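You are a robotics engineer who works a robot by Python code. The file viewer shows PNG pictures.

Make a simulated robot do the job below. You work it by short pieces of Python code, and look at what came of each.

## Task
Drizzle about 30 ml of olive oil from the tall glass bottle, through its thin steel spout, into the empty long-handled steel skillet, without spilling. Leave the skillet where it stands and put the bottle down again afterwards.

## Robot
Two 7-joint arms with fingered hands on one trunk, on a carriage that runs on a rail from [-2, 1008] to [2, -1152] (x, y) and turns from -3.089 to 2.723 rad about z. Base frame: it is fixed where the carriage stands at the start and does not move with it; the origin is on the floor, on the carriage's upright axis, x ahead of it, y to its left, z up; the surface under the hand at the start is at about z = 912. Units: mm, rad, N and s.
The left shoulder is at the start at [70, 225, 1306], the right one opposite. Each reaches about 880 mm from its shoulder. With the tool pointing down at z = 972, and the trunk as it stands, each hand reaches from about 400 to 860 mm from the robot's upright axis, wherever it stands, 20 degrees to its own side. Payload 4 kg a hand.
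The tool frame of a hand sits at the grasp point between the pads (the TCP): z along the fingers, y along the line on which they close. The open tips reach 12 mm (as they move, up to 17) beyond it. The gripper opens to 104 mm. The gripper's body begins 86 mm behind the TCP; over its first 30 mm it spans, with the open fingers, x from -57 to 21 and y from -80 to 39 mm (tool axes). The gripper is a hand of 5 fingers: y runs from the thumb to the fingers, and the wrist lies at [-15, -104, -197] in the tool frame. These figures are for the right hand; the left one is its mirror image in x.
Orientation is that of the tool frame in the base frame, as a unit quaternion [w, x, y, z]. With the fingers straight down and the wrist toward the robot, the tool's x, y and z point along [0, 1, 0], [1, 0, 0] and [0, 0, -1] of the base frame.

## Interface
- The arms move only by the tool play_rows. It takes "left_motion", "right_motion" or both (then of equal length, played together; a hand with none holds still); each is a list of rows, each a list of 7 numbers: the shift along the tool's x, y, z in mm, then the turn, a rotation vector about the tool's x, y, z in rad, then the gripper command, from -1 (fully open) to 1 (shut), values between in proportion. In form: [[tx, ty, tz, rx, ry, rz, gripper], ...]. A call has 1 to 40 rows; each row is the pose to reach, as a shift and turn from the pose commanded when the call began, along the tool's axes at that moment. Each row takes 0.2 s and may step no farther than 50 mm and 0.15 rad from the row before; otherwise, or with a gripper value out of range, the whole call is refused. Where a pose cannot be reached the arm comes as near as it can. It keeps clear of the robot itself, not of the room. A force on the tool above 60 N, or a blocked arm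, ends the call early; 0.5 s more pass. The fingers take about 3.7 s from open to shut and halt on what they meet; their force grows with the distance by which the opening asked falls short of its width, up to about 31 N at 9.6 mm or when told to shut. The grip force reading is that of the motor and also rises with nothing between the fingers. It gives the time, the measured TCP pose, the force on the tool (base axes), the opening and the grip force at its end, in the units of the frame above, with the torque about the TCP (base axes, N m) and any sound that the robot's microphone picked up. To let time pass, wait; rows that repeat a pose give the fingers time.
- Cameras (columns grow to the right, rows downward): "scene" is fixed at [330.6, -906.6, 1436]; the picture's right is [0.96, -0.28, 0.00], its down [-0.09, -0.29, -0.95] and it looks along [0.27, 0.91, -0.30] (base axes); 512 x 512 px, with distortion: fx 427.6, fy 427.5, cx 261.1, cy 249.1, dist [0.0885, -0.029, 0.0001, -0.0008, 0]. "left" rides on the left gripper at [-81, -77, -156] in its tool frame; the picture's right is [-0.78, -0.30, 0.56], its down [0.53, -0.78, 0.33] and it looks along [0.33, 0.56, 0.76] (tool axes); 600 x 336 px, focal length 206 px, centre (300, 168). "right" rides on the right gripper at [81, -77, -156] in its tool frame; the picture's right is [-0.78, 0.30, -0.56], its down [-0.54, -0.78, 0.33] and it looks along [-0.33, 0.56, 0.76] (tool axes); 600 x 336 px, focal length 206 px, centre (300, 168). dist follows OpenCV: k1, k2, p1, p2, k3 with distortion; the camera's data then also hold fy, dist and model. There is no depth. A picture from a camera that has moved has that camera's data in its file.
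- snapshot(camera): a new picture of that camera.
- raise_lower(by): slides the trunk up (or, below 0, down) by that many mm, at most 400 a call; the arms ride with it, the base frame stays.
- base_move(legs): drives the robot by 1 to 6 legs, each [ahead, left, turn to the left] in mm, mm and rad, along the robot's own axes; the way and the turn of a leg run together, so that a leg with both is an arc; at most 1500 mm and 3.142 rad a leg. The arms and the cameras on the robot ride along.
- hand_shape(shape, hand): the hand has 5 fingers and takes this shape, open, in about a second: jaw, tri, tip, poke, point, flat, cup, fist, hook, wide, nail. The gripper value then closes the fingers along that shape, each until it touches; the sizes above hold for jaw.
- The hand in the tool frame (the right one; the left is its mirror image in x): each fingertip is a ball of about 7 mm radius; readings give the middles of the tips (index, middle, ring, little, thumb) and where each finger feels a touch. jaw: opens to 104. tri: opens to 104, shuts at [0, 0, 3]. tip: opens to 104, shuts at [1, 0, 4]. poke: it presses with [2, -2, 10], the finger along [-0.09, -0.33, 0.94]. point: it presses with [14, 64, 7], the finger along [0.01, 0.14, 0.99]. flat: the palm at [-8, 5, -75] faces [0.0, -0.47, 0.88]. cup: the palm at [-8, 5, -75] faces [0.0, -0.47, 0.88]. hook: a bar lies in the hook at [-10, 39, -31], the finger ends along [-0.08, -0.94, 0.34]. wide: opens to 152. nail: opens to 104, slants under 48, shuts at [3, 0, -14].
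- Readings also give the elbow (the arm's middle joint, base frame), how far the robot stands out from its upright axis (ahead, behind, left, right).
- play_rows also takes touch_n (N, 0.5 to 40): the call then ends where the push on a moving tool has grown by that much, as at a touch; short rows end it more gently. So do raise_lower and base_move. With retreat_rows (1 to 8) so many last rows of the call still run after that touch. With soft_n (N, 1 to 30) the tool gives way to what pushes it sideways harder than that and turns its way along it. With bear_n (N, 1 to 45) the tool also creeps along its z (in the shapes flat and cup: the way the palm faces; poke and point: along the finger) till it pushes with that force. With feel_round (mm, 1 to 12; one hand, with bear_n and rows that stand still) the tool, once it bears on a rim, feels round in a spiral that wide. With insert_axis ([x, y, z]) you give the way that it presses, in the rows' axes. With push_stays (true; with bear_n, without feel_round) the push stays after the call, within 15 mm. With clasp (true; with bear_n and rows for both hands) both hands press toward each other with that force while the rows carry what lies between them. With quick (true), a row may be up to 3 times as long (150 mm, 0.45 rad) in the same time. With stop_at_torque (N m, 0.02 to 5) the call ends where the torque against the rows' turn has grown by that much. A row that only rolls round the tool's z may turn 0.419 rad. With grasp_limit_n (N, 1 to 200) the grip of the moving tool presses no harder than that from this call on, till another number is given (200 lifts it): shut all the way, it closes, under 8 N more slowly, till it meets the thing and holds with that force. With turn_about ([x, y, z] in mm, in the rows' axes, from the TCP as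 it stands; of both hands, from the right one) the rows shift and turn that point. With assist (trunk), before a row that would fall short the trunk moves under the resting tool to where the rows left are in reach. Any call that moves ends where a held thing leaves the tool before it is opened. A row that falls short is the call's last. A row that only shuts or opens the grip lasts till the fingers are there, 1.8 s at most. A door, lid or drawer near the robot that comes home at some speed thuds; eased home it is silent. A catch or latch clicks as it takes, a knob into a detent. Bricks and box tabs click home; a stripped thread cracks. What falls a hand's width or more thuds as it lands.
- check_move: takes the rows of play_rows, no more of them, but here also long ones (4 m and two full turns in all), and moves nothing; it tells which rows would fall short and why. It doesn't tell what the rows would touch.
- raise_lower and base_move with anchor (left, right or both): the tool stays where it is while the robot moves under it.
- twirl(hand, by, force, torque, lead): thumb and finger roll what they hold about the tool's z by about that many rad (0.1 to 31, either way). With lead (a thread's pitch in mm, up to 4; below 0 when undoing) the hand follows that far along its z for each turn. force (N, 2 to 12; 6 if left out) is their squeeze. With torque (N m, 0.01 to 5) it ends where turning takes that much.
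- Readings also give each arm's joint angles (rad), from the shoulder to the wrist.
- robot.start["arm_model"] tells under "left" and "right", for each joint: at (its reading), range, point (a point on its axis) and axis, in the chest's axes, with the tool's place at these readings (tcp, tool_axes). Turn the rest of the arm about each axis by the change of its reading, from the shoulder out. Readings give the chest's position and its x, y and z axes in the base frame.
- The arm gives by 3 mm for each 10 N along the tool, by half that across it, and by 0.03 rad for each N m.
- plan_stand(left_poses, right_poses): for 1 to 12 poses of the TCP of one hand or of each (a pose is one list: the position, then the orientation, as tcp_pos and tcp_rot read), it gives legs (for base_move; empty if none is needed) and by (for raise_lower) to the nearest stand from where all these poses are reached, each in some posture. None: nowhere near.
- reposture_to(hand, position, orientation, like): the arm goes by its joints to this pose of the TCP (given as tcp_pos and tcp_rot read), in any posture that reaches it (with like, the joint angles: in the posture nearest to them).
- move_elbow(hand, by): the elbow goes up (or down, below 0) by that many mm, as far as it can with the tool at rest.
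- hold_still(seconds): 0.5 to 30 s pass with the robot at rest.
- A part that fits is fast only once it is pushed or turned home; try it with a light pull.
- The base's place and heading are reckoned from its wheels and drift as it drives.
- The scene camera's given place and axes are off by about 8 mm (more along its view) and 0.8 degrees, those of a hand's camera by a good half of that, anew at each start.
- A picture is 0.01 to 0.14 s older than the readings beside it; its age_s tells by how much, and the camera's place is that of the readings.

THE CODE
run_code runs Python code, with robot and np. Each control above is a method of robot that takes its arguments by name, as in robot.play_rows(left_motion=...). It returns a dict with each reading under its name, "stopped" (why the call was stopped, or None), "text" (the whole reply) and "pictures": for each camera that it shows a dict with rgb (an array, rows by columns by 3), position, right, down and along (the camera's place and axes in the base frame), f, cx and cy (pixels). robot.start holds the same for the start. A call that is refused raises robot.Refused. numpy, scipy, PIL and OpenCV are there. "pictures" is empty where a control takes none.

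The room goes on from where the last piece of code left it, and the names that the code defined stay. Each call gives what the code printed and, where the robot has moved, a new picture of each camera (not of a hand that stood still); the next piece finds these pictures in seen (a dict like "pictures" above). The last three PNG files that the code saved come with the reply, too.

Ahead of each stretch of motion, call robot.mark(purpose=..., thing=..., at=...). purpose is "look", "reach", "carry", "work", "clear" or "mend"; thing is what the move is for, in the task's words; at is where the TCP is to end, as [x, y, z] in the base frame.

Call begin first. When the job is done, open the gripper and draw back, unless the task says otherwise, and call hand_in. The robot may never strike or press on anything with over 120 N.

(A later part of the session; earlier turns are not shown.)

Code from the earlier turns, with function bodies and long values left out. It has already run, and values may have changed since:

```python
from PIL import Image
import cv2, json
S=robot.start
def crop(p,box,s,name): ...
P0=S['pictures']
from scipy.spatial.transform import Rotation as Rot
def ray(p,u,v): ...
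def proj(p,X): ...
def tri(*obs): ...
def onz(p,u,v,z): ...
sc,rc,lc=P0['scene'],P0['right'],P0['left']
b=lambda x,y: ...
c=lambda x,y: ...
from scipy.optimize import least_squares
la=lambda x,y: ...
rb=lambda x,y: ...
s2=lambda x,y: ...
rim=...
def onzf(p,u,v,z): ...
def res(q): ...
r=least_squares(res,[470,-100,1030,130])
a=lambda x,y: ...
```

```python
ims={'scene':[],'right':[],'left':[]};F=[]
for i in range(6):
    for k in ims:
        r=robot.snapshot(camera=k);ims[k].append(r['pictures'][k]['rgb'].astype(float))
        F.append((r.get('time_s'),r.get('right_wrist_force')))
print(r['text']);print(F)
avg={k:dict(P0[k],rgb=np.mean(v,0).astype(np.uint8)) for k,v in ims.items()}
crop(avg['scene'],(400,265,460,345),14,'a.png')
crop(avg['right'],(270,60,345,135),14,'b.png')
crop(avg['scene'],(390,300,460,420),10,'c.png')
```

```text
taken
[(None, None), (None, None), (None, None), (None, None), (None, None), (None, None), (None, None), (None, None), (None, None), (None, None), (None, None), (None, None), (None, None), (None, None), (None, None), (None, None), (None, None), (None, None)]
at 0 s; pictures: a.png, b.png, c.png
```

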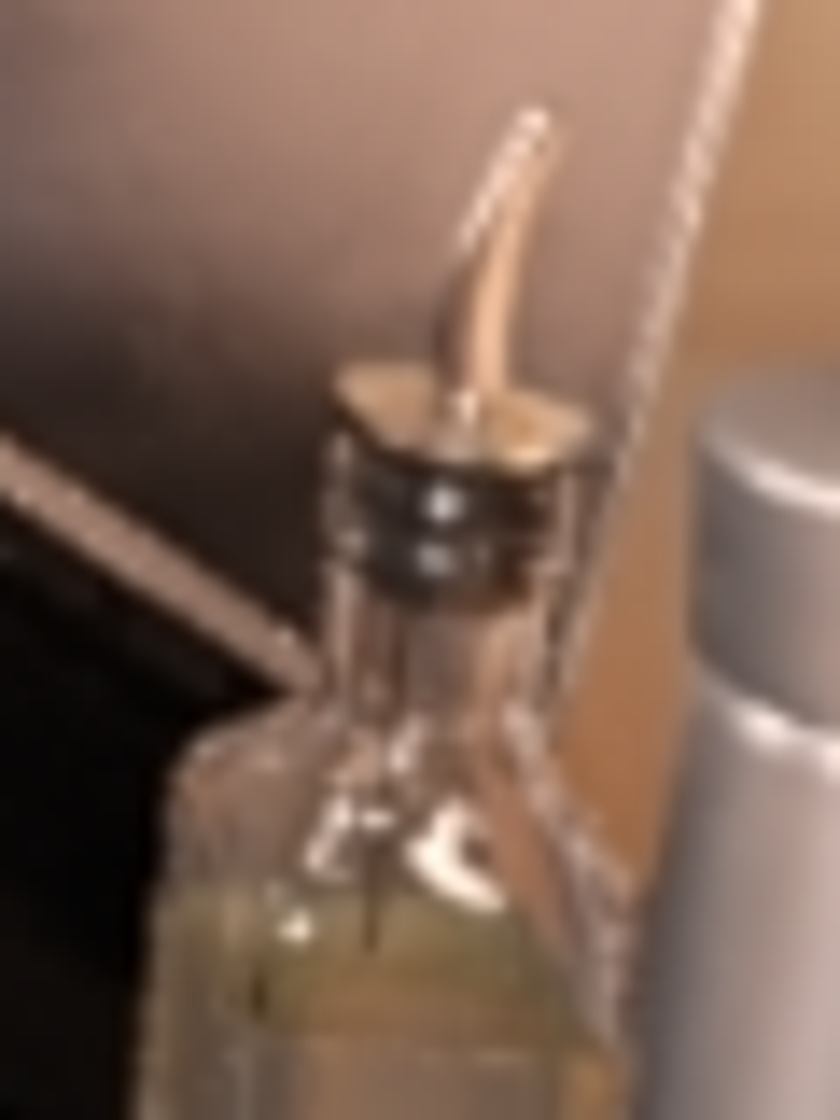

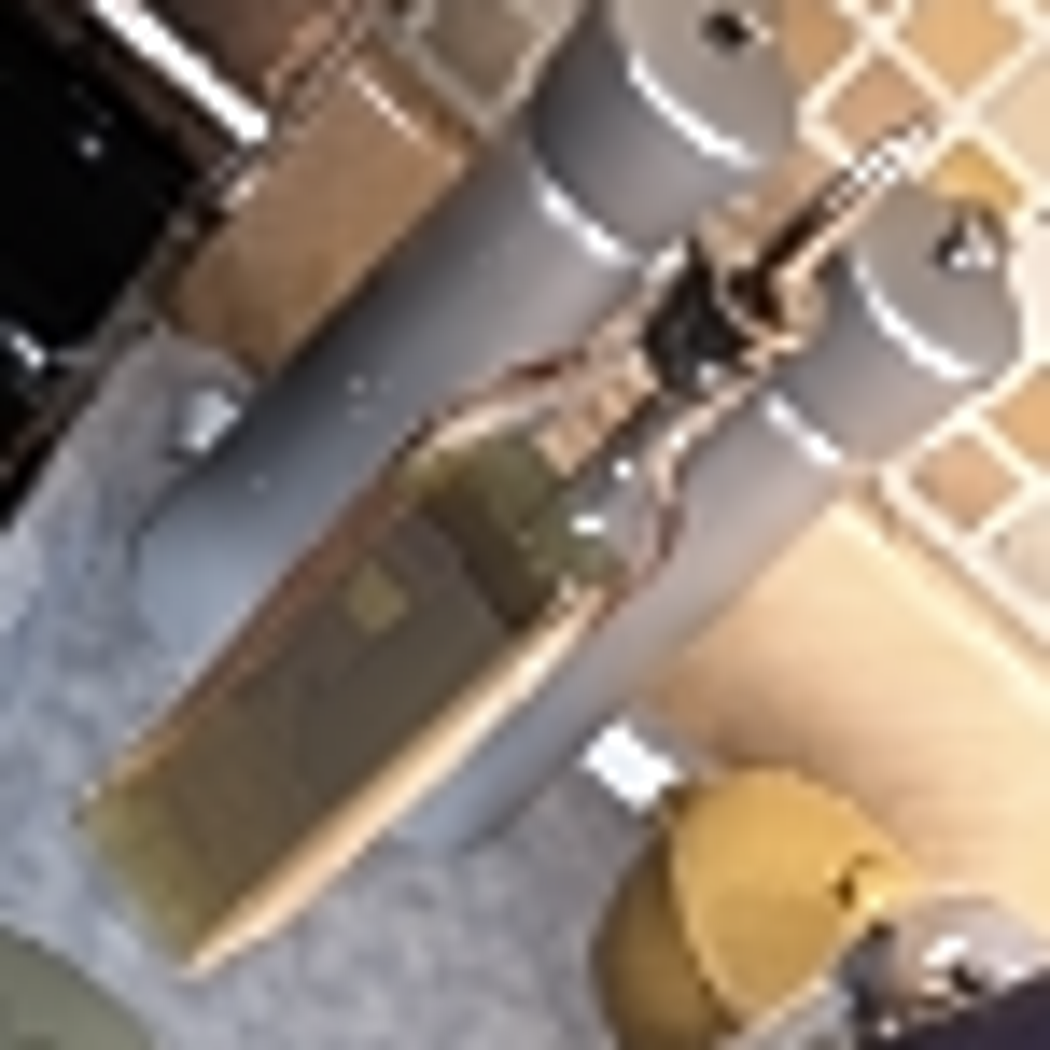

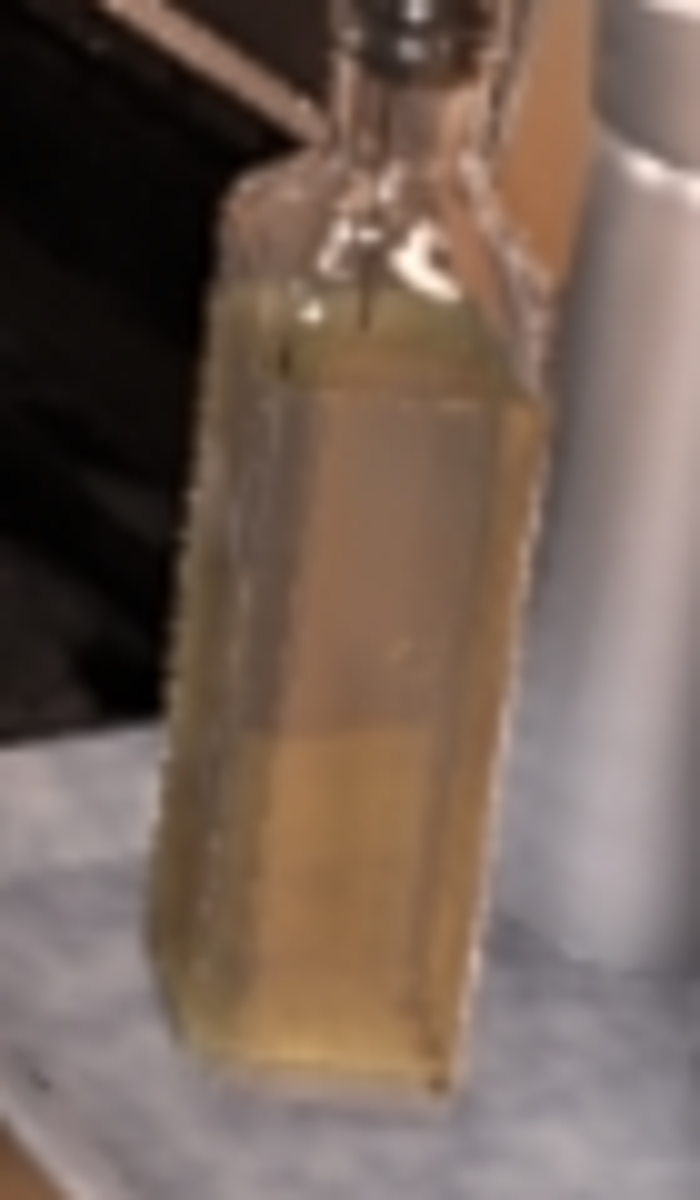

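```python
AM=S['arm_model']['right']
q0=np.array(AM['at']);PT=np.array(AM['point']);AX=np.array(AM['axis']);AX/=np.linalg.norm(AX,axis=1)[:,None]
RG=np.array(AM['range']);T0=np.array(AM['tcp']);R0=np.array(AM['tool_axes']).T
CH=np.array(S['chest position'])
def fk(q,ch=CH):
    R=np.eye(3);t=np.zeros(3);pts=[]
    for i in range(7):
        pts.append(R@PT[i]+t+ch)
        Ri=Rot.from_rotvec(AX[i]*(q[i]-q0[i])).as_matrix()
        t=R@(PT[i]-Ri@PT[i])+t;R=R@Ri
    return R@T0+t+ch,R@R0,np.array(pts)
def ik(p,R,qi,ch=CH,w=0.3):
    def f(q):
        a,B,_=fk(q,ch)
        return np.r_[a-p,300*Rot.from_matrix(B@R.T).as_rotvec(),w*(q-qi)]
    r=least_squares(f,np.clip(qi,RG[:,0]+.031,RG[:,1]-.031),bounds=(RG[:,0]+.03,RG[:,1]-.03))
    return r.x,np.linalg.norm(r.fun[:6])
def Q2R(q): return Rot.from_quat([q[1],q[2],q[3],q[0]]).as_matrix()
def R2Q(R):
    x,y,z,w=Rot.from_matrix(R).as_quat();return [w,x,y,z]
def Rgrasp(yaw,pitch):
    yaw,pitch=np.radians([yaw,pitch])
    z=np.array([np.cos(yaw)*np.cos(pitch),np.sin(yaw)*np.cos(pitch),-np.sin(pitch)])
    y=np.array([np.sin(yaw),-np.cos(yaw),0]);return np.c_[np.cross(y,z),y,z]
np.set_printoptions(precision=2,suppress=True,linewidth=160)
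def interp(p0,Ra,p1,Rb,n):
    rv=Rot.from_matrix(Ra.T@Rb).as_rotvec()
    return [(p0+(p1-p0)*s,Ra@Rot.from_rotvec(rv*s).as_matrix()) for s in np.linspace(0,1,n+1)[1:]]
def follow(path,q,ch=CH,show=5):
    for i,(p,R) in enumerate(path):
        q,e=ik(p,R,q,ch)
        if show and (i%show==show-1 or i==len(path)-1 or e>2):
            pts=fk(q,ch)[2];print(i,'e%.1f'%e,q,'tcp',p.round(),'elb',pts[3].round(),'wr',pts[5].round())
    return q
ps=np.array(S['right_tcp_pos']);Rs=Q2R(S['right_tcp_rot'])
B=np.array([812,-328,1025.])
for pitch in (10,20,30):
  for dz in (0,):
    Rg=Rgrasp(-23,pitch);pre=B-Rg[:,2]*110
    print('pitch',pitch,dz)
    q=follow(interp(ps,Rs,pre,Rg,20)+interp(pre,Rg,B,Rg,5),q0,CH+[0,0,dz])
```

```text
pitch 10 0
4 e0.0 [-0.08  2.06  0.18  2.45 -2.23  0.97 -1.24] tcp [ 477. -300. 1225.] elb [ 103. -524. 1468.] wr [ 311. -299. 1374.]
9 e0.0 [-0.85  2.24  0.52  2.35 -2.81  1.41 -0.3 ] tcp [ 556. -295. 1164.] elb [ 246. -486. 1438.] wr [ 358. -246. 1256.]
13 e17.5 [-1.12  2.54  0.56  2.07 -2.74  1.62  0.27] tcp [ 618. -291. 1116.] elb [ 334. -411. 1415.] wr [ 420. -206. 1184.]
14 e41.1 [-1.12  2.54  0.56  2.03 -2.71  1.59  0.34] tcp [ 634. -290. 1104.] elb [ 334. -411. 1415.] wr [ 432. -211. 1184.]
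15 e64.8 [-1.12  2.54  0.56  1.99 -2.67  1.57  0.41] tcp [ 650. -289. 1092.] elb [ 334. -411. 1415.] wr [ 443. -215. 1186.]
16 e88.5 [-1.12  2.54  0.57  1.96 -2.63  1.55  0.48] tcp [ 665. -289. 1080.] elb [ 334. -411. 1415.] wr [ 454. -219. 1188.]
17 e112.2 [-1.12  2.54  0.57  1.92 -2.59  1.53  0.55] tcp [ 681. -288. 1068.] elb [ 334. -411. 1415.] wr [ 464. -222. 1191.]
18 e135.7 [-1.12  2.54  0.58  1.89 -2.55  1.5   0.62] tcp [ 697. -287. 1056.] elb [ 334. -411. 1415.] wr [ 474. -225. 1194.]
19 e159.0 [-1.12  2.54  0.58  1.86 -2.5   1.48  0.69] tcp [ 712. -286. 1044.] elb [ 334. -411. 1415.] wr [ 483. -228. 1197.]
20 e165.1 [-1.12  2.54  0.57  1.81 -2.5   1.43  0.67] tcp [ 732. -294. 1040.] elb [ 334. -411. 1415.] wr [ 495. -238. 1198.]
21 e172.0 [-1.12  2.54  0.56  1.77 -2.51  1.38  0.65] tcp [ 752. -303. 1036.] elb [ 334. -411. 1415.] wr [ 506. -248. 1199.]
22 e179.7 [-1.12  2.54  0.55  1.73 -2.51  1.33  0.63] tcp [ 772. -311. 1033.] elb [ 334. -411. 1415.] wr [ 516. -257. 1200.]
23 e188.1 [-1.12  2.54  0.54  1.68 -2.51  1.28  0.62] tcp [ 792. -320. 1029.] elb [ 334. -411. 1415.] wr [ 525. -267. 1202.]
24 e197.3 [-1.12  2.54  0.53  1.65 -2.51  1.23  0.6 ] tcp [ 812. -328. 1025.] elb [ 334. -411. 1415.] wr [ 534. -277. 1203.]
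pitch 20 0
4 e0.0 [-0.09  2.15  0.19  2.42 -2.13  0.94 -1.25] tcp [ 479. -301. 1229.] elb [ 106. -508. 1494.] wr [ 319. -294. 1386.]
9 e0.0 [-0.75  2.31  0.5   2.31 -2.6   1.34 -0.35] tcp [ 558. -296. 1174.] elb [ 243. -471. 1468.] wr [ 371. -241. 1284.]
14 e22.3 [-1.12  2.54  0.66  1.98 -2.56  1.57  0.19] tcp [ 637. -292. 1118.] elb [ 335. -410. 1416.] wr [ 451. -196. 1208.]
15 e44.6 [-1.12  2.54  0.65  1.94 -2.53  1.55  0.26] tcp [ 653. -291. 1107.] elb [ 334. -410. 1416.] wr [ 462. -202. 1209.]
16 e66.9 [-1.12  2.54  0.65  1.91 -2.5   1.52  0.33] tcp [ 669. -290. 1096.] elb [ 334. -410. 1416.] wr [ 473. -207. 1210.]
17 e89.3 [-1.12  2.54  0.65  1.87 -2.46  1.5   0.4 ] tcp [ 685. -289. 1085.] elb [ 334. -410. 1416.] wr [ 483. -212. 1212.]
18 e111.7 [-1.12  2.54  0.65  1.84 -2.42  1.47  0.47] tcp [ 701. -288. 1074.] elb [ 334. -410. 1416.] wr [ 492. -217. 1215.]
19 e133.9 [-1.12  2.54  0.65  1.81 -2.38  1.45  0.53] tcp [ 717. -288. 1063.] elb [ 334. -410. 1416.] wr [ 501. -221. 1217.]
20 e142.3 [-1.12  2.54  0.63  1.76 -2.38  1.39  0.52] tcp [ 736. -296. 1055.] elb [ 334. -410. 1416.] wr [ 511. -232. 1216.]
21 e151.4 [-1.12  2.54  0.61  1.72 -2.39  1.34  0.5 ] tcp [ 755. -304. 1048.] elb [ 334. -410. 1416.] wr [ 521. -243. 1215.]
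22 e161.3 [-1.12  2.54  0.59  1.68 -2.39  1.28  0.48] tcp [ 774. -312. 1040.] elb [ 334. -410. 1415.] wr [ 529. -254. 1215.]
23 e171.9 [-1.12  2.54  0.57  1.65 -2.39  1.23  0.47] tcp [ 793. -320. 1033.] elb [ 334. -411. 1415.] wr [ 537. -265. 1214.]
24 e183.2 [-1.12  2.54  0.56  1.61 -2.39  1.18  0.46] tcp [ 812. -328. 1025.] elb [ 334. -411. 1415.] wr [ 545. -275. 1215.]
pitch 30 0
4 e0.0 [-0.1   2.24  0.2   2.39 -2.03  0.91 -1.27] tcp [ 480. -301. 1234.] elb [ 109. -491. 1516.] wr [ 328. -289. 1397.]
9 e0.0 [-0.66  2.39  0.47  2.26 -2.4   1.25 -0.42] tcp [ 562. -298. 1182.] elb [ 240. -452. 1496.] wr [ 388. -237. 1310.]
14 e8.7 [-1.12  2.54  0.75  1.91 -2.41  1.55  0.02] tcp [ 643. -294. 1131.] elb [ 335. -408. 1418.] wr [ 476. -185. 1236.]
15 e29.8 [-1.12  2.54  0.74  1.87 -2.38  1.52  0.09] tcp [ 659. -294. 1121.] elb [ 335. -409. 1418.] wr [ 486. -193. 1236.]
16 e51.1 [-1.12  2.54  0.73  1.83 -2.36  1.5   0.16] tcp [ 676. -293. 1111.] elb [ 335. -409. 1418.] wr [ 496. -199. 1236.]
17 e72.5 [-1.12  2.54  0.73  1.8  -2.32  1.47  0.22] tcp [ 692. -292. 1100.] elb [ 335. -409. 1417.] wr [ 506. -206. 1237.]
18 e93.9 [-1.12  2.54  0.72  1.77 -2.29  1.45  0.29] tcp [ 708. -291. 1090.] elb [ 335. -409. 1417.] wr [ 514. -212. 1239.]
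19 e115.3 [-1.12  2.54  0.72  1.73 -2.25  1.42  0.35] tcp [ 724. -291. 1080.] elb [ 335. -409. 1417.] wr [ 522. -218. 1241.]
20 e125.4 [-1.12  2.54  0.69  1.7  -2.26  1.36  0.34] tcp [ 742. -298. 1069.] elb [ 335. -409. 1417.] wr [ 531. -230. 1237.]
21 e136.2 [-1.12  2.54  0.66  1.66 -2.26  1.31  0.33] tcp [ 759. -306. 1058.] elb [ 335. -410. 1416.] wr [ 538. -242. 1234.]
22 e147.8 [-1.12  2.54  0.64  1.63 -2.26  1.25  0.32] tcp [ 777. -313. 1047.] elb [ 334. -410. 1416.] wr [ 545. -253. 1231.]
23 e160.0 [-1.12  2.54  0.61  1.6  -2.26  1.2   0.31] tcp [ 794. -321. 1036.] elb [ 334. -410. 1416.] wr [ 551. -265. 1229.]
24 e172.8 [-1.12  2.54  0.59  1.57 -2.26  1.14  0.3 ] tcp [ 812. -328. 1025.] elb [ 334. -411. 1415.] wr [ 556. -276. 1227.]
at 0 s; pictures: none, as the robot has not moved
```

```python
def rows_from(p0,Ra,path,g):
    out=[]
    for i,(p,R) in enumerate(path):
        gi=g[i] if hasattr(g,'__len__') else g
        out.append([float(v) for v in np.r_[Ra.T@(p-p0),Rot.from_matrix(Ra.T@R).as_rotvec(),gi]])
    return out
Rg=Rgrasp(-23,20);pre=B-Rg[:,2]*110
path=interp(ps,Rs,pre,Rg,20)+interp(pre,Rg,B,Rg,5)
r=robot.check_move(right_motion=rows_from(ps,Rs,path,-1));print(r)
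rng=np.random.default_rng(0)
def sols(p,R,ch=CH,n=30):
    out=[]
    for i in range(n):
        qi=rng.uniform(RG[:,0],RG[:,1]);q,e=ik(p,R,qi,ch,w=0.01)
        if e<1: out.append(q)
    out.sort(key=lambda q:(q[5]>0,fk(q,ch)[2][3][2]))
    for q in out:
        pts=fk(q,ch)[2];print(q,'elb',pts[3].round(),'margin %.2f'%np.min(np.minimum(q-RG[:,0],RG[:,1]-q)))
print('grasp');sols(B,Rg)
print('pre');sols(pre,Rg)
```

```text
{'stopped': None, 'text': 'right hand would fall short: row 15, 16, 17, 18, 19, 20, 21, 22, 23, 24, 25 (row 15: joint 1, 2 at its end (1 is at the shoulder); short by 8.0 mm and 0.035 rad; another posture of the arm reaches the last pose; with assist the robot looks for a place from which the rows are in reach)\nright fingertips at the last pose, as now bent (base frame): [[794.0, -383.0, 1030.0], [789.0, -382.0, 1014.0], [780.0, -378.0, 999.0], [760.0, -367.0, 992.0], [837.0, -274.0, 1025.0]]', 'right hand would fall short': 'row 15, 16, 17, 18, 19, 20, 21, 22, 23, 24, 25 (row 15: joint 1, 2 at its end (1 is at the shoulder); short by 8.0 mm and 0.035 rad; another posture of the arm reaches the last pose; with assist the robot looks for a place from which the rows are in reach)', 'right fingertips at the last pose, as now bent (base frame)': [[794.0, -383.0, 1030.0], [789.0, -382.0, 1014.0], [780.0, -378.0, 999.0], [760.0, -367.0, 992.0], [837.0, -274.0, 1025.0]], 'pictures': {}}
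grasp
[ 1.   -0.14  0.17  0.44 -1.55 -1.12  2.94] elb [ 364. -181. 1141.] margin 0.06
[ 1.01 -0.04 -0.3   0.44 -1.09 -1.22  2.97] elb [ 367. -205. 1141.] margin 0.03
[ 1.01 -0.04 -0.3   0.44 -1.09 -1.22  2.97] elb [ 367. -205. 1141.] margin 0.03
[ 1.01 -0.04 -0.3   0.44 -1.09 -1.22  2.97] elb [ 367. -205. 1141.] margin 0.03
[ 1.01 -0.04 -0.3   0.44 -1.09 -1.22  2.97] elb [ 367. -205. 1141.] margin 0.03
[ 1.04 -0.24  0.66  0.44 -2.05 -1.01  2.97] elb [ 365. -157. 1152.] margin 0.03
[ 1.3   0.09 -1.98  0.44  0.48 -1.33 -2.97] elb [ 395. -239. 1207.] margin 0.03
[ 1.3   0.09 -1.98  0.44  0.48 -1.33 -2.97] elb [ 395. -239. 1207.] margin 0.03
[ 1.3   0.09 -1.98  0.44  0.48 -1.33 -2.97] elb [ 395. -239. 1207.] margin 0.03
[ 1.32 -0.29  2.12  0.44  2.66 -0.92 -2.97] elb [ 388. -145. 1215.] margin 0.03
[ 1.32 -0.29  2.12  0.44  2.66 -0.92 -2.97] elb [ 388. -145. 1215.] margin 0.03
[ 1.39 -0.23  2.54  0.44  2.21 -0.98 -2.89] elb [ 395. -160. 1230.] margin 0.03
[ 1.39 -0.23  2.54  0.44  2.21 -0.98 -2.89] elb [ 395. -160. 1230.] margin 0.03
[ 1.   -0.14  0.15  0.44  1.61  1.12 -0.2 ] elb [ 364. -182. 1141.] margin 0.26
[ 1.   -0.14  0.17  0.44  1.59  1.12 -0.2 ] elb [ 364. -180. 1141.] margin 0.26
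[ 1.11  0.08 -1.06  0.44  2.77  1.34 -0.04] elb [ 378. -236. 1163.] margin 0.09
[ 1.26  0.1  -1.8   0.44 -2.83  1.34  0.13] elb [ 392. -242. 1198.] margin 0.03
[ 1.33 -0.29  2.15  0.44 -0.52  0.92  0.18] elb [ 388. -146. 1217.] margin 0.12
[ 1.39 -0.23  2.52  0.44 -0.91  0.98  0.25] elb [ 395. -159. 1229.] margin 0.05
pre
[ 0.63 -0.02 -0.31  1.26 -1.08 -1.49  2.6 ] elb [ 285. -212. 1043.] margin 0.38
[ 0.66  0.05 -0.43  1.26 -0.98 -1.56  2.64] elb [ 292. -235. 1048.] margin 0.36
[ 0.61 -0.37  0.19  1.26 -1.56 -1.13  2.5 ] elb [ 267. -106. 1056.] margin 0.03
[ 0.61 -0.37  0.19  1.26 -1.56 -1.13  2.5 ] elb [ 267. -106. 1056.] margin 0.03
[ 0.89  0.32 -0.98  1.26 -0.45 -1.8   2.92] elb [ 331. -316. 1107.] margin 0.08
[ 0.93  0.34 -1.07  1.26 -0.36 -1.82  2.97] elb [ 337. -324. 1120.] margin 0.03
[ 0.93  0.34 -1.07  1.26 -0.36 -1.82  2.97] elb [ 337. -324. 1120.] margin 0.03
[ 0.93  0.34 -1.07  1.26 -0.36 -1.82  2.97] elb [ 337. -324. 1120.] margin 0.03
[ 0.93  0.34 -1.07  1.26 -0.36 -1.82  2.97] elb [ 337. -324. 1120.] margin 0.03
[ 0.93  0.34 -1.07  1.26 -0.36 -1.82  2.97] elb [ 337. -324. 1120.] margin 0.03
[ 1.67  0.21 -2.43  1.26  0.88 -1.62 -2.56] elb [ 405. -284. 1325.] margin 0.14
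[ 0.59 -0.21 -0.04  1.26  1.8   1.3  -0.62] elb [ 272. -153. 1043.] margin 0.19
[ 0.66  0.06 -0.44  1.26  2.18  1.57 -0.5 ] elb [ 293. -237. 1049.] margin 0.44
[ 0.61 -0.37  0.19  1.26  1.59  1.13 -0.64] elb [ 267. -106. 1056.] margin 0.03
[ 0.61 -0.37  0.19  1.26  1.59  1.13 -0.64] elb [ 267. -106. 1056.] margin 0.03
[ 0.61 -0.37  0.19  1.26  1.59  1.13 -0.64] elb [ 267. -106. 1056.] margin 0.03
[ 0.61 -0.37  0.19  1.26  1.59  1.13 -0.64] elb [ 267. -106. 1056.] margin 0.03
[ 0.96  0.36 -1.12  1.26  2.83  1.84 -0.14] elb [ 341. -328. 1127.] margin 0.04
[ 1.47  0.36 -2.02  1.26 -2.63  1.78  0.38] elb [ 392. -328. 1265.] margin 0.22
[ 1.5   0.34 -2.07  1.26 -2.59  1.77  0.41] elb [ 394. -324. 1273.] margin 0.24
[ 1.57  0.3  -2.21  1.26 -2.46  1.72  0.48] elb [ 399. -311. 1295.] margin 0.29
at 0 s; pictures: scene
```

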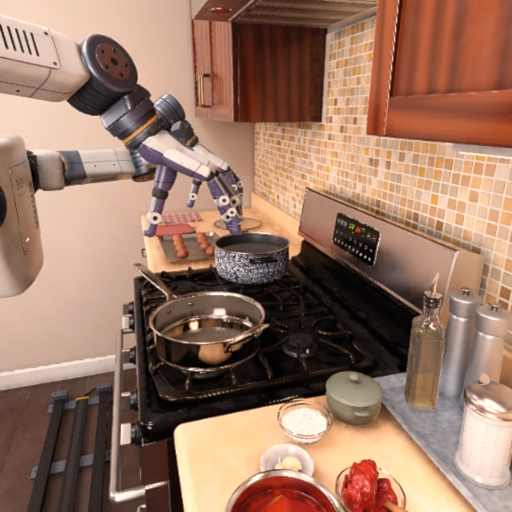

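```python
B=np.array([812,-328,1020.]);YAW=-23
Rg=Rgrasp(YAW,20)
pre=B-Rg[:,2]*120+[0,0,15]
tip_t=Rg.T@(np.array([817,-330,1178])-B)
cam_t=np.array([81,-77,-156.])
def Rz(d): return Rot.from_euler('z',d,degrees=True).as_matrix()
def Rpour(tilt,head,phi):
    Ru=Rz(head-phi-YAW)@Rg
    ax=Rz(head)@[0,1,0]
    return Rot.from_rotvec(ax*np.radians(tilt)).as_matrix()@Ru
fam={'up':np.array([1.57,0.3,-2.21,1.26,-2.46,1.72,0.48]),'down':np.array([0.8,0.25,-0.8,1.26,2.5,1.75,-0.3])}
for n,qi in fam.items():
    q,e=ik(pre,Rg,qi);print('=====',n,q,e)
    for s in np.linspace(0,1,9):
        p,R,pts=fk(q0+(q-q0)*s);print(p.round(),'z',R[:,2],'elb',pts[3].round(),'wr',pts[5].round())
    qg=follow(interp(pre,Rg,B,Rg,5),q)
    for head in (100,130):
        print('head',head)
        up=B+[-50,15,110]
        tipP=np.array([470,-50,1070.])
        R1=Rpour(50,head,45);Rf=Rpour(120,head,45);pf=tipP-Rf@tip_t
        path=interp(B,Rg,up,Rg,5)+interp(up,Rg,pf,R1,15)+[(pf,Rpour(t,head,45)) for t in np.linspace(55,125,15)]
        follow(path,qg)
```

```text
-183. 1152.] elb [ 310. -394. 1480.] wr [ 309. -165. 1255.]
22 e42.5 [ 2.23  0.51 -2.54  2.48 -2.83  1.56 -0.58] tcp [ 490. -183. 1152.] elb [ 319. -381. 1480.] wr [ 305. -158. 1249.]
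23 e39.9 [ 2.22  0.46 -2.54  2.48 -2.83  1.61 -0.63] tcp [ 490. -183. 1152.] elb [ 327. -368. 1479.] wr [ 302. -152. 1243.]
24 e37.2 [ 2.2   0.43 -2.54  2.48 -2.83  1.67 -0.68] tcp [ 490. -183. 1152.] elb [ 334. -357. 1477.] wr [ 299. -147. 1237.]
25 e34.7 [ 2.18  0.39 -2.54  2.48 -2.83  1.72 -0.73] tcp [ 490. -183. 1152.] elb [ 340. -346. 1475.] wr [ 295. -142. 1231.]
26 e32.3 [ 2.16  0.36 -2.54  2.48 -2.83  1.78 -0.79] tcp [ 490. -183. 1152.] elb [ 346. -336. 1472.] wr [ 292. -138. 1226.]
27 e30.1 [ 2.15  0.34 -2.54  2.48 -2.83  1.83 -0.85] tcp [ 490. -183. 1152.] elb [ 351. -327. 1469.] wr [ 288. -134. 1221.]
28 e28.3 [ 2.13  0.31 -2.54  2.48 -2.83  1.87 -0.91] tcp [ 490. -183. 1152.] elb [ 356. -318. 1466.] wr [ 285. -130. 1216.]
29 e26.9 [ 2.11  0.28 -2.54  2.48 -2.83  1.92 -0.97] tcp [ 490. -183. 1152.] elb [ 360. -310. 1463.] wr [ 281. -127. 1212.]
30 e26.2 [ 2.1   0.26 -2.54  2.48 -2.83  1.96 -1.04] tcp [ 490. -183. 1152.] elb [ 364. -302. 1460.] wr [ 278. -124. 1207.]
31 e26.4 [ 2.1   0.24 -2.54  2.48 -2.83  1.98 -1.11] tcp [ 490. -183. 1152.] elb [ 365. -297. 1460.] wr [ 276. -122. 1206.]
32 e28.7 [ 2.1   0.23 -2.54  2.48 -2.83  1.98 -1.19] tcp [ 490. -183. 1152.] elb [ 365. -294. 1462.] wr [ 277. -120. 1207.]
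33 e32.3 [ 2.1   0.22 -2.54  2.47 -2.83  1.98 -1.27] tcp [ 490. -183. 1152.] elb [ 366. -289. 1462.] wr [ 279. -118. 1206.]
34 e36.7 [ 2.1   0.21 -2.54  2.46 -2.83  1.98 -1.35] tcp [ 490. -183. 1152.] elb [ 366. -285. 1463.] wr [ 281. -115. 1204.]
head 130
4 e0.0 [ 1.67  0.31 -2.19  1.14 -2.43  1.63  0.31] tcp [ 762. -313. 1130.] elb [ 398. -315. 1326.] wr [ 627. -142. 1183.]
9 e0.0 [ 1.9   0.47 -2.51  1.8  -2.83  1.55  0.31] tcp [ 693. -261. 1137.] elb [ 366. -370. 1392.] wr [ 485. -180. 1163.]
10 e19.8 [ 1.96  0.46 -2.54  1.87 -2.83  1.53  0.25] tcp [ 679. -250. 1139.] elb [ 362. -368. 1408.] wr [ 470. -175. 1175.]
11 e40.2 [ 2.01  0.47 -2.54  1.94 -2.83  1.49  0.17] tcp [ 665. -240. 1140.] elb [ 356. -369. 1422.] wr [ 455. -170. 1191.]
12 e58.6 [ 2.06  0.48 -2.54  2.01 -2.83  1.44  0.07] tcp [ 651. -229. 1142.] elb [ 348. -373. 1437.] wr [ 441. -168. 1209.]
13 e74.4 [ 2.13  0.5  -2.54  2.07 -2.83  1.36 -0.04] tcp [ 637. -219. 1143.] elb [ 336. -380. 1452.] wr [ 428. -170. 1229.]
14 e87.2 [ 2.2   0.56 -2.54  2.13 -2.83  1.24 -0.18] tcp [ 623. -208. 1145.] elb [ 318. -396. 1466.] wr [ 419. -180. 1253.]
19 e0.0 [ 0.28  0.24  0.08  2.19 -2.36  1.22 -2.97] tcp [ 554. -156. 1152.] elb [ 180. -308.  995.] wr [ 393. -288. 1233.]
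24 e0.0 [ 0.24  0.54 -0.17  2.27 -2.57  0.9  -2.97] tcp [ 554. -156. 1152.] elb [ 159. -397. 1026.] wr [ 371. -262. 1225.]
28 e3.9 [ 0.25  0.69 -0.33  2.31 -2.83  0.73 -2.97] tcp [ 554. -156. 1152.] elb [ 153. -439. 1054.] wr [ 358. -248. 1211.]
29 e15.6 [ 0.28  0.77 -0.36  2.3  -2.83  0.69 -2.97] tcp [ 554. -156. 1152.] elb [ 156. -457. 1071.] wr [ 360. -254. 1213.]
30 e27.8 [ 0.31  0.84 -0.41  2.3  -2.83  0.66 -2.97] tcp [ 554. -156. 1152.] elb [ 159. -473. 1090.] wr [ 361. -260. 1217.]
31 e40.2 [ 0.36  0.9  -0.45  2.3  -2.83  0.63 -2.97] tcp [ 554. -156. 1152.] elb [ 163. -488. 1110.] wr [ 363. -264. 1223.]
32 e53.0 [ 0.42  0.97 -0.51  2.3  -2.83  0.6  -2.97] tcp [ 554. -156. 1152.] elb [ 168. -500. 1130.] wr [ 365. -268. 1230.]
33 e65.9 [ 0.5   1.03 -0.58  2.3  -2.83  0.59 -2.97] tcp [ 554. -156. 1152.] elb [ 173. -511. 1151.] wr [ 366. -270. 1237.]
34 e79.0 [ 0.59  1.08 -0.67  2.3  -2.83  0.58 -2.97] tcp [ 554. -156. 1152.] elb [ 179. -520. 1173.] wr [ 368. -271. 1246.]
===== down [ 0.79  0.26 -0.8   1.32  2.52  1.79 -0.36] 5.817456642606204e-05
[ 398. -306. 1286.] z [-0.  0. -1.] elb [  28. -499. 1506.] wr [ 294. -321. 1483.]
[ 372. -251. 1294.] z [-0.24  0.7  -0.68] elb [  42. -540. 1434.] wr [ 321. -384. 1466.]
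[ 360. -219. 1362.] z [-0.32  0.95  0.06] elb [  68. -563. 1358.] wr [ 354. -434. 1425.]
[ 371. -252. 1446.] z [-0.24  0.64  0.73] elb [ 104. -564. 1282.] wr [ 396. -459. 1366.]
[ 414. -339. 1489.] z [-0.01  0.06  1.  ] elb [ 148. -544. 1214.] wr [ 443. -452. 1298.]
[ 491. -431. 1455.] z [ 0.31 -0.44  0.85] elb [ 196. -505. 1157.] wr [ 492. -410. 1232.]
[ 587. -469. 1350.] z [ 0.61 -0.65  0.46] elb [ 243. -449. 1115.] wr [ 536. -335. 1179.]
[ 671. -418. 1208.] z [ 0.81 -0.59  0.03] elb [ 284. -379. 1091.] wr [ 565. -232. 1143.]
[ 708. -284. 1076.] z [ 0.86 -0.37 -0.34] elb [ 316. -299. 1083.] wr [ 574. -113. 1130.]
4 e0.0 [ 1.07  0.04 -0.8   0.41  2.52  1.29 -0.07] tcp [ 812. -328. 1020.] elb [ 374. -224. 1154.] wr [ 677. -157. 1073.]
head 100
4 e0.0 [ 0.96  0.24 -0.76  1.14  2.58  1.68 -0.42] tcp [ 762. -313. 1130.] elb [ 351. -294. 1127.] wr [ 627. -143. 1183.]
9 e0.0 [ 0.76  0.56 -0.89  1.81  2.65  1.68 -0.77] tcp [ 671. -270. 1137.] elb [ 282. -395. 1100.] wr [ 482. -156. 1176.]
14 e0.0 [ 0.7   0.86 -0.99  2.26  2.8   1.55 -1.05] tcp [ 581. -227. 1145.] elb [ 229. -472. 1133.] wr [ 366. -188. 1194.]
17 e8.0 [ 0.16  0.51 -0.38  2.45  2.83  1.29 -1.85] tcp [ 526. -201. 1149.] elb [ 137. -385. 1013.] wr [ 310. -201. 1210.]
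18 e21.4 [ 0.22  0.68 -0.52  2.48  2.83  1.3  -1.73] tcp [ 508. -192. 1151.] elb [ 146. -431. 1046.] wr [ 298. -198. 1204.]
19 e38.2 [ 1.06  1.15 -1.53  2.48  2.83  1.3  -1.07] tcp [ 490. -183. 1152.] elb [ 208. -528. 1229.] wr [ 294. -221. 1192.]
20 e35.6 [ 0.28  0.73 -0.62  2.48  2.83  1.3  -1.8 ] tcp [ 490. -183. 1152.] elb [ 157. -445. 1061.] wr [ 296. -193. 1201.]
21 e31.4 [ 0.19  0.53 -0.47  2.48  2.83  1.3  -2.12] tcp [ 490. -183. 1152.] elb [ 144. -390. 1017.] wr [ 299. -185. 1210.]
22 e27.7 [ 0.18  0.45 -0.43  2.48  2.83  1.3  -2.29] tcp [ 490. -183. 1152.] elb [ 142. -368. 1005.] wr [ 300. -183. 1215.]
23 e25.2 [ 0.18  0.43 -0.41  2.48  2.83  1.3  -2.4 ] tcp [ 490. -183. 1152.] elb [ 143. -360. 1002.] wr [ 301. -182. 1217.]
24 e23.9 [ 0.07  0.12 -0.27  2.48  2.81  1.19 -2.81] tcp [ 490. -183. 1152.] elb [ 111. -260.  970.] wr [ 300. -177. 1216.]
25 e22.3 [ 0.03  0.02 -0.25  2.48  2.76  1.13 -2.97] tcp [ 490. -183. 1152.] elb [  99. -228.  967.] wr [ 297. -170. 1212.]
26 e20.3 [ 0.03  0.07 -0.3   2.48  2.7   1.12 -2.97] tcp [ 490. -183. 1152.] elb [  98. -244.  967.] wr [ 293. -164. 1209.]
27 e18.0 [ 0.03  0.12 -0.35  2.48  2.64  1.12 -2.97] tcp [ 490. -183. 1152.] elb [  98. -260.  969.] wr [ 290. -159. 1205.]
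28 e15.4 [ 0.03  0.17 -0.4   2.48  2.58  1.13 -2.97] tcp [ 490. -183. 1152.] elb [  99. -277.  971.] wr [ 287. -155. 1201.]
29 e12.5 [ 0.04  0.23 -0.45  2.48  2.53  1.13 -2.97] tcp [ 490. -183. 1152.] elb [ 102. -295.  974.] wr [ 283. -151. 1196.]
30 e9.5 [ 0.06  0.29 -0.5   2.48  2.48  1.15 -2.97] tcp [ 490. -183. 1152.] elb [ 106. -314.  979.] wr [ 280. -149. 1192.]
31 e6.3 [ 0.08  0.35 -0.55  2.48  2.44  1.17 -2.97] tcp [ 490. -183. 1152.] elb [ 112. -333.  986.] wr [ 277. -147. 1188.]
32 e3.0 [ 0.1   0.42 -0.61  2.48  2.4   1.19 -2.97] tcp [ 490. -183. 1152.] elb [ 119. -353.  994.] wr [ 274. -145. 1183.]
34 e0.0 [ 0.18  0.54 -0.74  2.47  2.32  1.25 -2.97] tcp [ 490. -183. 1152.] elb [ 138. -388. 1015.] wr [ 271. -142. 1172.]
head 130
4 e0.0 [ 0.96  0.24 -0.76  1.14  2.58  1.68 -0.42] tcp [ 762. -313. 1130.] elb [ 351. -294. 1127.] wr [ 627. -143. 1183.]
9 e0.0 [ 0.75  0.63 -0.91  1.8   2.66  1.45 -0.72] tcp [ 693. -261. 1137.] elb [ 273. -414. 1108.] wr [ 485. -180. 1163.]
14 e0.2 [ 1.36  1.06 -1.74  2.12  2.83  1.08 -0.6 ] tcp [ 623. -208. 1145.] elb [ 249. -513. 1264.] wr [ 406. -246. 1181.]
19 e0.0 [ 2.01  1.12 -2.34  2.19  2.83  0.46 -0.73] tcp [ 554. -156. 1152.] elb [ 220. -527. 1361.] wr [ 393. -288. 1233.]
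24 e0.0 [ 2.05  1.04 -2.43  2.27  2.73  0.73 -1.02] tcp [ 554. -156. 1152.] elb [ 240. -512. 1377.] wr [ 371. -262. 1225.]
29 e0.0 [ 2.02  0.93 -2.51  2.31  2.59  1.   -1.31] tcp [ 554. -156. 1152.] elb [ 268. -491. 1385.] wr [ 354. -241. 1203.]
34 e0.0 [ 1.93  0.85 -2.54  2.3   2.43  1.21 -1.64] tcp [ 554. -156. 1152.] elb [ 294. -474. 1373.] wr [ 344. -229. 1172.]
at 0 s; pictures: none, as the robot has not moved
```

```python
qpre,e=ik(pre,Rg,fam['up']);print(qpre,e)
for s in np.linspace(0,1,9):
    p,R,pts=fk(q0+(qpre-q0)*s);print(p.round(),'z',R[:,2],'elb',pts[3].round(),'wr',pts[5].round())
def sim(path,q,ch=CH):
    Q=[];E=[]
    for p,R in path:
        q,e=ik(p,R,q,ch);Q.append(q);E.append(e)
    Q=np.array(Q);return Q,max(E),np.minimum(Q-RG[:,0],RG[:,1]-Q).min(0)
Q,e,m=sim(interp(pre,Rg,B,Rg,5),qpre);qg=Q[-1];print(qg,e,m)
sm=lambda s:np.clip(s,0,1)**2*(3-2*np.clip(s,0,1))
for phi in (0,20,40):
  for head in (90,120,150):
    up=B+[-30,10,120];tipP=np.array([470,-50,1070.])
    Rf=Rpour(120,head,phi);pf=tipP-Rf@tip_t
    h0=YAW+phi
    path=interp(B,Rg,up,Rg,3)+[(up+(pf-up)*s+[0,0,40*np.sin(np.pi*s)],Rpour(50*sm(s*2),h0+(head-h0)*s,phi)) for s in np.linspace(0,1,16)[1:]]+[(pf,Rpour(t,head,phi)) for t in np.linspace(60,130,8)]
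    Q,e,m=sim(path,qg);pts=fk(Q[-2])[2]
    print(phi,head,'e%.1f'%e,'m',m,'minj6 %.2f'%Q[:,5].min(),'\n    q120',Q[-2],'elb',pts[3].round(),'wr',pts[5].round(),'cam',(pf+Rf@cam_t).round())
```

```text
[ 1.6   0.32 -2.2   1.32 -2.45  1.76  0.48] 4.839019361039601e-05
[ 398. -306. 1286.] z [-0.  0. -1.] elb [  28. -499. 1506.] wr [ 294. -321. 1483.]
[ 430. -372. 1256.] z [ 0.05  0.33 -0.94] elb [  30. -541. 1430.] wr [ 319. -404. 1447.]
[ 461. -407. 1188.] z [ 0.13  0.55 -0.83] elb [  57. -563. 1354.] wr [ 356. -451. 1380.]
[ 495. -403. 1101.] z [ 0.2   0.63 -0.75] elb [ 107. -564. 1289.] wr [ 407. -450. 1301.]
[ 525. -371. 1019.] z [ 0.23  0.6  -0.77] elb [ 173. -544. 1244.] wr [ 461. -404. 1230.]
[ 554. -334.  959.] z [ 0.27  0.44 -0.86] elb [ 245. -506. 1225.] wr [ 507. -328. 1178.]
[ 591. -312.  938.] z [ 0.38  0.16 -0.91] elb [ 312. -453. 1232.] wr [ 537. -242. 1144.]
[ 646. -303.  974.] z [ 0.6  -0.17 -0.78] elb [ 365. -388. 1260.] wr [ 556. -168. 1127.]
[ 708. -284. 1076.] z [ 0.86 -0.37 -0.34] elb [ 398. -316. 1305.] wr [ 574. -113. 1130.]
[ 1.32  0.05 -2.2   0.41 -2.46  1.28  0.21] 0.0010296406228473322 [1.4  0.46 0.35 0.37 0.39 0.32 2.55]
0 90 e0.0 m [0.69 0.5  0.25 0.19 0.4  0.25 1.29] minj6 0.86 
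    q120 [ 2.23  0.22 -2.27  2.15 -1.86  1.67 -1.66] elb [ 342. -284. 1502.] wr [ 366.  -43. 1292.] cam [ 393.  -13. 1192.]
0 120 e0.0 m [0.82 0.57 0.3  0.31 0.38 0.42 0.19] minj6 0.70 
    q120 [ 2.12  0.48 -2.21  2.21 -2.36  1.45 -2.09] elb [ 340. -368. 1458.] wr [ 376.  -96. 1292.] cam [ 385.  -56. 1192.]
0 150 e80.6 m [0.67 0.57 0.14 0.33 0.06 0.44 0.03] minj6 0.40 
    q120 [ 2.12  0.59 -2.26  2.14 -2.6   0.91 -2.4 ] elb [ 324. -403. 1447.] wr [ 412. -137. 1292.] cam [ 399.  -98. 1192.]
20 90 e14.3 m [0.69 0.54 0.23 0.03 0.03 0.03 0.84] minj6 1.14 
    q120 [ 2.04  0.31 -2.22  2.36 -2.31  1.98 -1.5 ] elb [ 368. -313. 1446.] wr [ 305.  -66. 1251.] cam [ 355.  -29. 1163.]
20 120 e6.9 m [0.62 0.57 0.03 0.13 0.03 0.44 1.24] minj6 0.26 
    q120 [ 2.26  0.43 -2.54  2.38 -2.83  1.38 -1.64] elb [ 323. -357. 1492.] wr [ 336. -145. 1252.] cam [ 360.  -90. 1163.]
20 150 e45.8 m [0.67 0.57 0.03 0.31 0.03 0.44 0.03] minj6 0.23 
    q120 [ 1.18  0.95 -1.31  2.19 -2.83  0.78 -2.92] elb [ 268. -492. 1230.] wr [ 402. -201. 1251.] cam [ 395. -139. 1163.]
40 90 e46.3 m [0.74 0.33 0.03 0.03 0.03 0.03 1.86] minj6 1.42 
    q120 [ 2.18  0.01 -2.54  2.46 -2.43  1.98 -1.03] elb [ 359. -218. 1486.] wr [ 268.  -92. 1206.] cam [ 331.  -52. 1124.]
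40 120 e103.2 m [0.72 0.57 0.06 0.09 0.03 0.44 0.03] minj6 0.72 
    q120 [ 0.54  0.97 -0.55  2.42 -2.83  0.98 -2.97] elb [ 187. -501. 1144.] wr [ 339. -248. 1269.] cam [ 351. -121. 1124.]
40 150 e54.7 m [0.76 0.57 0.07 0.41 0.03 0.44 0.03] minj6 -0.18 
    q120 [ 0.84  1.03 -1.01  2.1  -2.83  0.27 -2.97] elb [ 217. -509. 1188.] wr [ 418. -261. 1212.] cam [ 402. -171. 1124.]
at 0 s; pictures: none, as the robot has not moved
```

```python
import itertools,time
def bez(p0,Ra,p1,Rb,off,roff,n):
    rv=Rot.from_matrix(Ra.T@Rb).as_rotvec();out=[]
    for s in np.linspace(0,1,n+1)[1:]:
        k=4*s*(1-s)
        out.append((p0+(p1-p0)*s+k*np.array(off),Ra@Rot.from_rotvec(rv*s+k*np.array(roff)).as_matrix()))
    return out
def fastik(p,R,q,ch=CH):
    q=q.copy()
    for it in range(12):
        Rr=np.eye(3);t=np.zeros(3);pts=[];axs=[]
        for i in range(7):
            pts.append(Rr@PT[i]+t);axs.append(Rr@AX[i])
            Ri=cv2.Rodrigues(AX[i]*(q[i]-q0[i]))[0]
            t=Rr@(PT[i]-Ri@PT[i])+t;Rr=Rr@Ri
        a=Rr@T0+t;err=np.r_[p-ch-a,300*cv2.Rodrigues(R@(Rr@R0).T)[0].ravel()]
        if np.linalg.norm(err)<0.5:break
        axs=np.array(axs);J=np.c_[np.cross(axs,a-np.array(pts)),300*axs].T
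        for _ in range(3):
            dq=J.T@np.linalg.solve(J@J.T+100*np.eye(6),err)
            bad=((q<=RG[:,0]+.031)&(dq<0))|((q>=RG[:,1]-.031)&(dq>0))
            if not bad.any():break
            J[:,bad]=0
        q=np.clip(q+dq,RG[:,0]+.03,RG[:,1]-.03)
    return q,np.linalg.norm(err)
def fsim(path,q,ch=CH):
    Q=[];E=[]
    for p,R in path:
        q,e=fastik(p,R,q,ch);Q.append(q);E.append(e)
        if e>5:break
    Q=np.array(Q);return Q,max(E),np.minimum(Q-RG[:,0],RG[:,1]-Q).min(0)
rv=Rot.from_matrix(Rs.T@Rg).as_rotvec();print(rv,np.linalg.norm(rv))
ok=[];t=time.time()
for i in range(1200):
    off=rng.uniform(-1,1,3)*[100,120,80];roff=rng.uniform(-.6,.6,3)
    Q,e,m=fsim(bez(ps,Rs,pre,Rg,off,roff,20),q0)
    if e<2: ok.append((np.linalg.norm(np.r_[off,200*roff]),off,roff,Q[-1],np.abs(np.diff(Q,axis=0)).max()))
    if time.time()-t>100:break
ok.sort(key=lambda x:x[0]);print(i,len(ok))
for o in ok[:12]:print(round(o[0]),o[1].round(),o[2],o[3],round(o[4],2))
```

```text
[-1.18  0.78  1.69] 2.203310544590221
1199 17
122 [-41. -97.  30.] [-0.05  0.17  0.2 ] [ 1.4   0.41 -1.85  1.32 -2.78  1.87  0.29] 1.0
123 [-81. -38. -50.] [0.29 0.17 0.01] [ 1.44  0.4  -1.92  1.32 -2.71  1.85  0.33] 1.06
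127 [-67. -62.  14.] [ 0.33  0.26 -0.12] [ 1.49  0.38 -2.01  1.32 -2.63  1.83  0.38] 1.28
131 [ -41. -111.    0.] [ 0.25  0.12 -0.08] [ 1.47  0.39 -1.97  1.32 -2.67  1.84  0.36] 0.99
139 [-40. -97. -17.] [-0.06  0.25  0.37] [ 1.38  0.41 -1.82  1.32 -2.8   1.88  0.27] 0.98
143 [-69. -66.  -7.] [ 0.42  0.18 -0.27] [ 1.55  0.35 -2.1   1.32 -2.55  1.8   0.43] 1.69
143 [-53. -88.  60.] [-0.04  0.3   0.25] [ 1.37  0.42 -1.79  1.32 -2.83  1.88  0.25] 0.69
153 [ -11. -118.  -70.] [0.22 0.23 0.09] [ 1.57  0.34 -2.14  1.32 -2.51  1.78  0.45] 1.86
158 [-43. -99. -22.] [0.23 0.39 0.34] [ 1.36  0.42 -1.78  1.32 -2.83  1.88  0.25] 0.57
163 [-68. -71.  15.] [0.34 0.54 0.07] [ 1.48  0.38 -1.98  1.32 -2.65  1.84  0.36] 1.07
165 [ -79. -116.   74.] [ 0.11 -0.1  -0.15] [ 1.46  0.39 -1.94  1.32 -2.69  1.85  0.34] 1.28
171 [   8. -103.  -24.] [0.08 0.57 0.34] [ 1.5   0.37 -2.02  1.32 -2.62  1.82  0.39] 1.19
at 0 s; pictures: none, as the robot has not moved
```

```python
def fkf(q,ch=CH):
    Rr=np.eye(3);t=np.zeros(3);pts=[]
    for i in range(7):
        pts.append(Rr@PT[i]+t+ch)
        Ri=cv2.Rodrigues(AX[i]*(q[i]-q0[i]))[0]
        t=Rr@(PT[i]-Ri@PT[i])+t;Rr=Rr@Ri
    return Rr@T0+t+ch,Rr@R0,np.array(pts)
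def cost(qm,wq):
    P=[fkf(q0+(qm-q0)*s) for s in np.linspace(0,1,7)]+[fkf(qm+(qpre-qm)*s) for s in np.linspace(0,1,7)[1:]]
    r=[]
    for (a,A,_),(b_,Bm,_) in zip(P[:-1],P[1:]):
        r+=list(b_-a)+list(150*cv2.Rodrigues(Bm@A.T)[0].ravel())
    r+=list(wq*(qm-qpre)[:3])
    return np.array(r)
cand=[]
for wq in (20,40,60,100):
    r=least_squares(cost,(q0+qpre)/2,args=(wq,),bounds=(RG[:,0]+.12,RG[:,1]-.12));qm=r.x;cand.append(qm)
    print('wq',wq,qm)
    for s in np.linspace(0,1,5)[1:]:
        p,R,pts=fkf(q0+(qm-q0)*s);print('  ',p.round(),'z',R[:,2],'x',R[:,0],'elb',pts[3].round(),'wr',pts[5].round())
    Q,e,m=fsim(interp(p,R,pre,Rg,15)+interp(pre,Rg,B,Rg,6),qm);print('  ->',round(e,1),m,Q[min(14,len(Q)-1)],np.abs(np.diff(Q[:15],axis=0)).max())
```

```text
wq 20 [ 1.84  1.27 -1.71  2.3  -2.28  1.5  -0.9 ]
   [ 404. -373. 1252.] z [ 0.09  0.24 -0.97] x [0.4  0.88 0.25] elb [   4. -542. 1416.] wr [ 285. -390. 1441.]
   [ 432. -376. 1204.] z [ 0.18  0.38 -0.91] x [0.62 0.67 0.41] elb [  39. -564. 1339.] wr [ 308. -396. 1389.]
   [ 478. -342. 1178.] z [ 0.28  0.39 -0.88] x [0.71 0.53 0.46] elb [ 112. -564. 1308.] wr [ 344. -349. 1358.]
   [ 524. -313. 1192.] z [ 0.46  0.25 -0.85] x [0.72 0.46 0.53] elb [ 186. -545. 1335.] wr [ 368. -281. 1349.]
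  -> 0.5 [1.16 0.49 0.75 0.23 0.03 0.12 2.21] [ 1.36  0.42 -1.78  1.32 -2.83  1.88  0.25] 0.12577830796536293
wq 40 [ 1.86  1.23 -1.75  2.29 -2.28  1.51 -0.87]
   [ 405. -373. 1250.] z [ 0.09  0.25 -0.96] x [0.41 0.87 0.26] elb [   6. -543. 1413.] wr [ 287. -391. 1439.]
   [ 435. -372. 1200.] z [ 0.17  0.4  -0.9 ] x [0.62 0.66 0.41] elb [  44. -564. 1335.] wr [ 312. -395. 1385.]
   [ 481. -335. 1173.] z [ 0.27  0.4  -0.88] x [0.72 0.52 0.46] elb [ 121. -563. 1307.] wr [ 350. -343. 1354.]
   [ 529. -307. 1188.] z [ 0.46  0.25 -0.85] x [0.72 0.46 0.52] elb [ 196. -540. 1340.] wr [ 373. -273. 1345.]
  -> 0.5 [1.14 0.49 0.73 0.24 0.03 0.12 2.24] [ 1.37  0.42 -1.79  1.32 -2.82  1.88  0.25] 0.12315621524723519
wq 60 [ 1.88  1.18 -1.8   2.27 -2.29  1.52 -0.83]
   [ 406. -372. 1247.] z [ 0.09  0.26 -0.96] x [0.42 0.87 0.27] elb [   8. -545. 1409.] wr [ 289. -393. 1436.]
   [ 439. -367. 1193.] z [ 0.16  0.42 -0.89] x [0.63 0.65 0.42] elb [  52. -565. 1330.] wr [ 318. -393. 1380.]
   [ 486. -325. 1166.] z [ 0.26  0.41 -0.88] x [0.72 0.52 0.45] elb [ 134. -560. 1305.] wr [ 358. -335. 1349.]
   [ 535. -297. 1182.] z [ 0.45  0.23 -0.86] x [0.72 0.47 0.51] elb [ 211. -533. 1346.] wr [ 380. -261. 1339.]
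  -> 0.5 [1.12 0.49 0.7  0.26 0.05 0.13 2.27] [ 1.38  0.41 -1.82  1.32 -2.8   1.88  0.27] 0.11931527833481481
wq 100 [ 1.89  1.05 -1.88  2.24 -2.33  1.56 -0.73]
   [ 409. -370. 1238.] z [ 0.07  0.3  -0.95] x [0.44 0.85 0.3 ] elb [  14. -549. 1401.] wr [ 295. -395. 1428.]
   [ 446. -352. 1176.] z [ 0.13  0.45 -0.88] x [0.66 0.63 0.42] elb [  72. -566. 1319.] wr [ 332. -385. 1366.]
   [ 495. -299. 1145.] z [ 0.22  0.41 -0.88] x [0.75 0.51 0.43] elb [ 167. -552. 1302.] wr [ 375. -310. 1333.]
   [ 546. -273. 1165.] z [ 0.45  0.19 -0.87] x [0.73 0.48 0.48] elb [ 248. -511. 1359.] wr [ 393. -228. 1322.]
  -> 0.5 [1.11 0.49 0.64 0.29 0.09 0.14 2.36] [ 1.41  0.41 -1.87  1.32 -2.76  1.87  0.3 ] 0.11019416294046436
at 0 s; pictures: none, as the robot has not moved
```

```python
qpre_save=qpre.copy()
def cost2(qm):
    return np.r_[cost(qm,80),300*(qm[2]+2.2),300*(qm[4]+2.15)]
r=least_squares(cost2,cand[-1],bounds=(RG[:,0]+.12,RG[:,1]-.12));qm=r.x;print(qm)
for s in np.linspace(0,1,7)[1:]:
    p,R,pts=fkf(q0+(qm-q0)*s);print('  ',p.round(),'z',R[:,2],'x',R[:,0],'elb',pts[3].round(),'wr',pts[5].round())
pm,Rm=p,R
Q,e,m=fsim(interp(p,R,pre,Rg,15)+interp(pre,Rg,B,Rg,6),qm);print('  ->',round(e,1),m,Q[14],Q[-1])
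def handcam(p,R):
    return dict(position=p+R@cam_t,right=R@(Rs.T@rc['right']),down=R@(Rs.T@rc['down']),along=R@(Rs.T@rc['along']),f=205.9,cx=300,cy=168)
for pp,RR in ((pm,Rm),(pre,Rg),(B,Rg)):
    print(proj(handcam(pp,RR),[[812,-328,918],[812,-328,1075],[817,-330,1178]]).round())
```

```text
[ 2.13  1.08 -2.13  2.21 -2.19  1.35 -0.76]
   [ 405. -357. 1263.] z [ 0.07  0.25 -0.97] x [0.32 0.91 0.26] elb [   5. -535. 1434.] wr [ 288. -386. 1451.]
   [ 423. -365. 1223.] z [ 0.13  0.44 -0.89] x [0.51 0.74 0.44] elb [  20. -558. 1365.] wr [ 302. -410. 1405.]
   [ 453. -338. 1185.] z [ 0.15  0.55 -0.82] x [0.62 0.59 0.51] elb [  67. -566. 1319.] wr [ 333. -394. 1366.]
   [ 484. -298. 1160.] z [ 0.18  0.56 -0.81] x [0.69 0.52 0.51] elb [ 129. -561. 1307.] wr [ 366. -348. 1343.]
   [ 515. -271. 1151.] z [ 0.24  0.47 -0.85] x [0.73 0.49 0.48] elb [ 188. -544. 1333.] wr [ 390. -295. 1335.]
   [ 546. -280. 1164.] z [ 0.39  0.28 -0.88] x [0.74 0.47 0.48] elb [ 225. -517. 1391.] wr [ 401. -256. 1333.]
  -> 0.5 [0.87 0.47 0.42 0.32 0.26 0.2  2.36] [ 1.53  0.36 -2.06  1.32 -2.58  1.81  0.41] [ 1.3   0.07 -2.06  0.42 -2.59  1.3   0.19]
[[236. 151.]
 [222. 100.]
 [207.  39.]]
[[297. 255.]
 [228. 208.]
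 [147. 156.]]
[[345. 250.]
 [260. 170.]
 [115.  43.]]
at 0 s; pictures: none, as the robot has not moved
```

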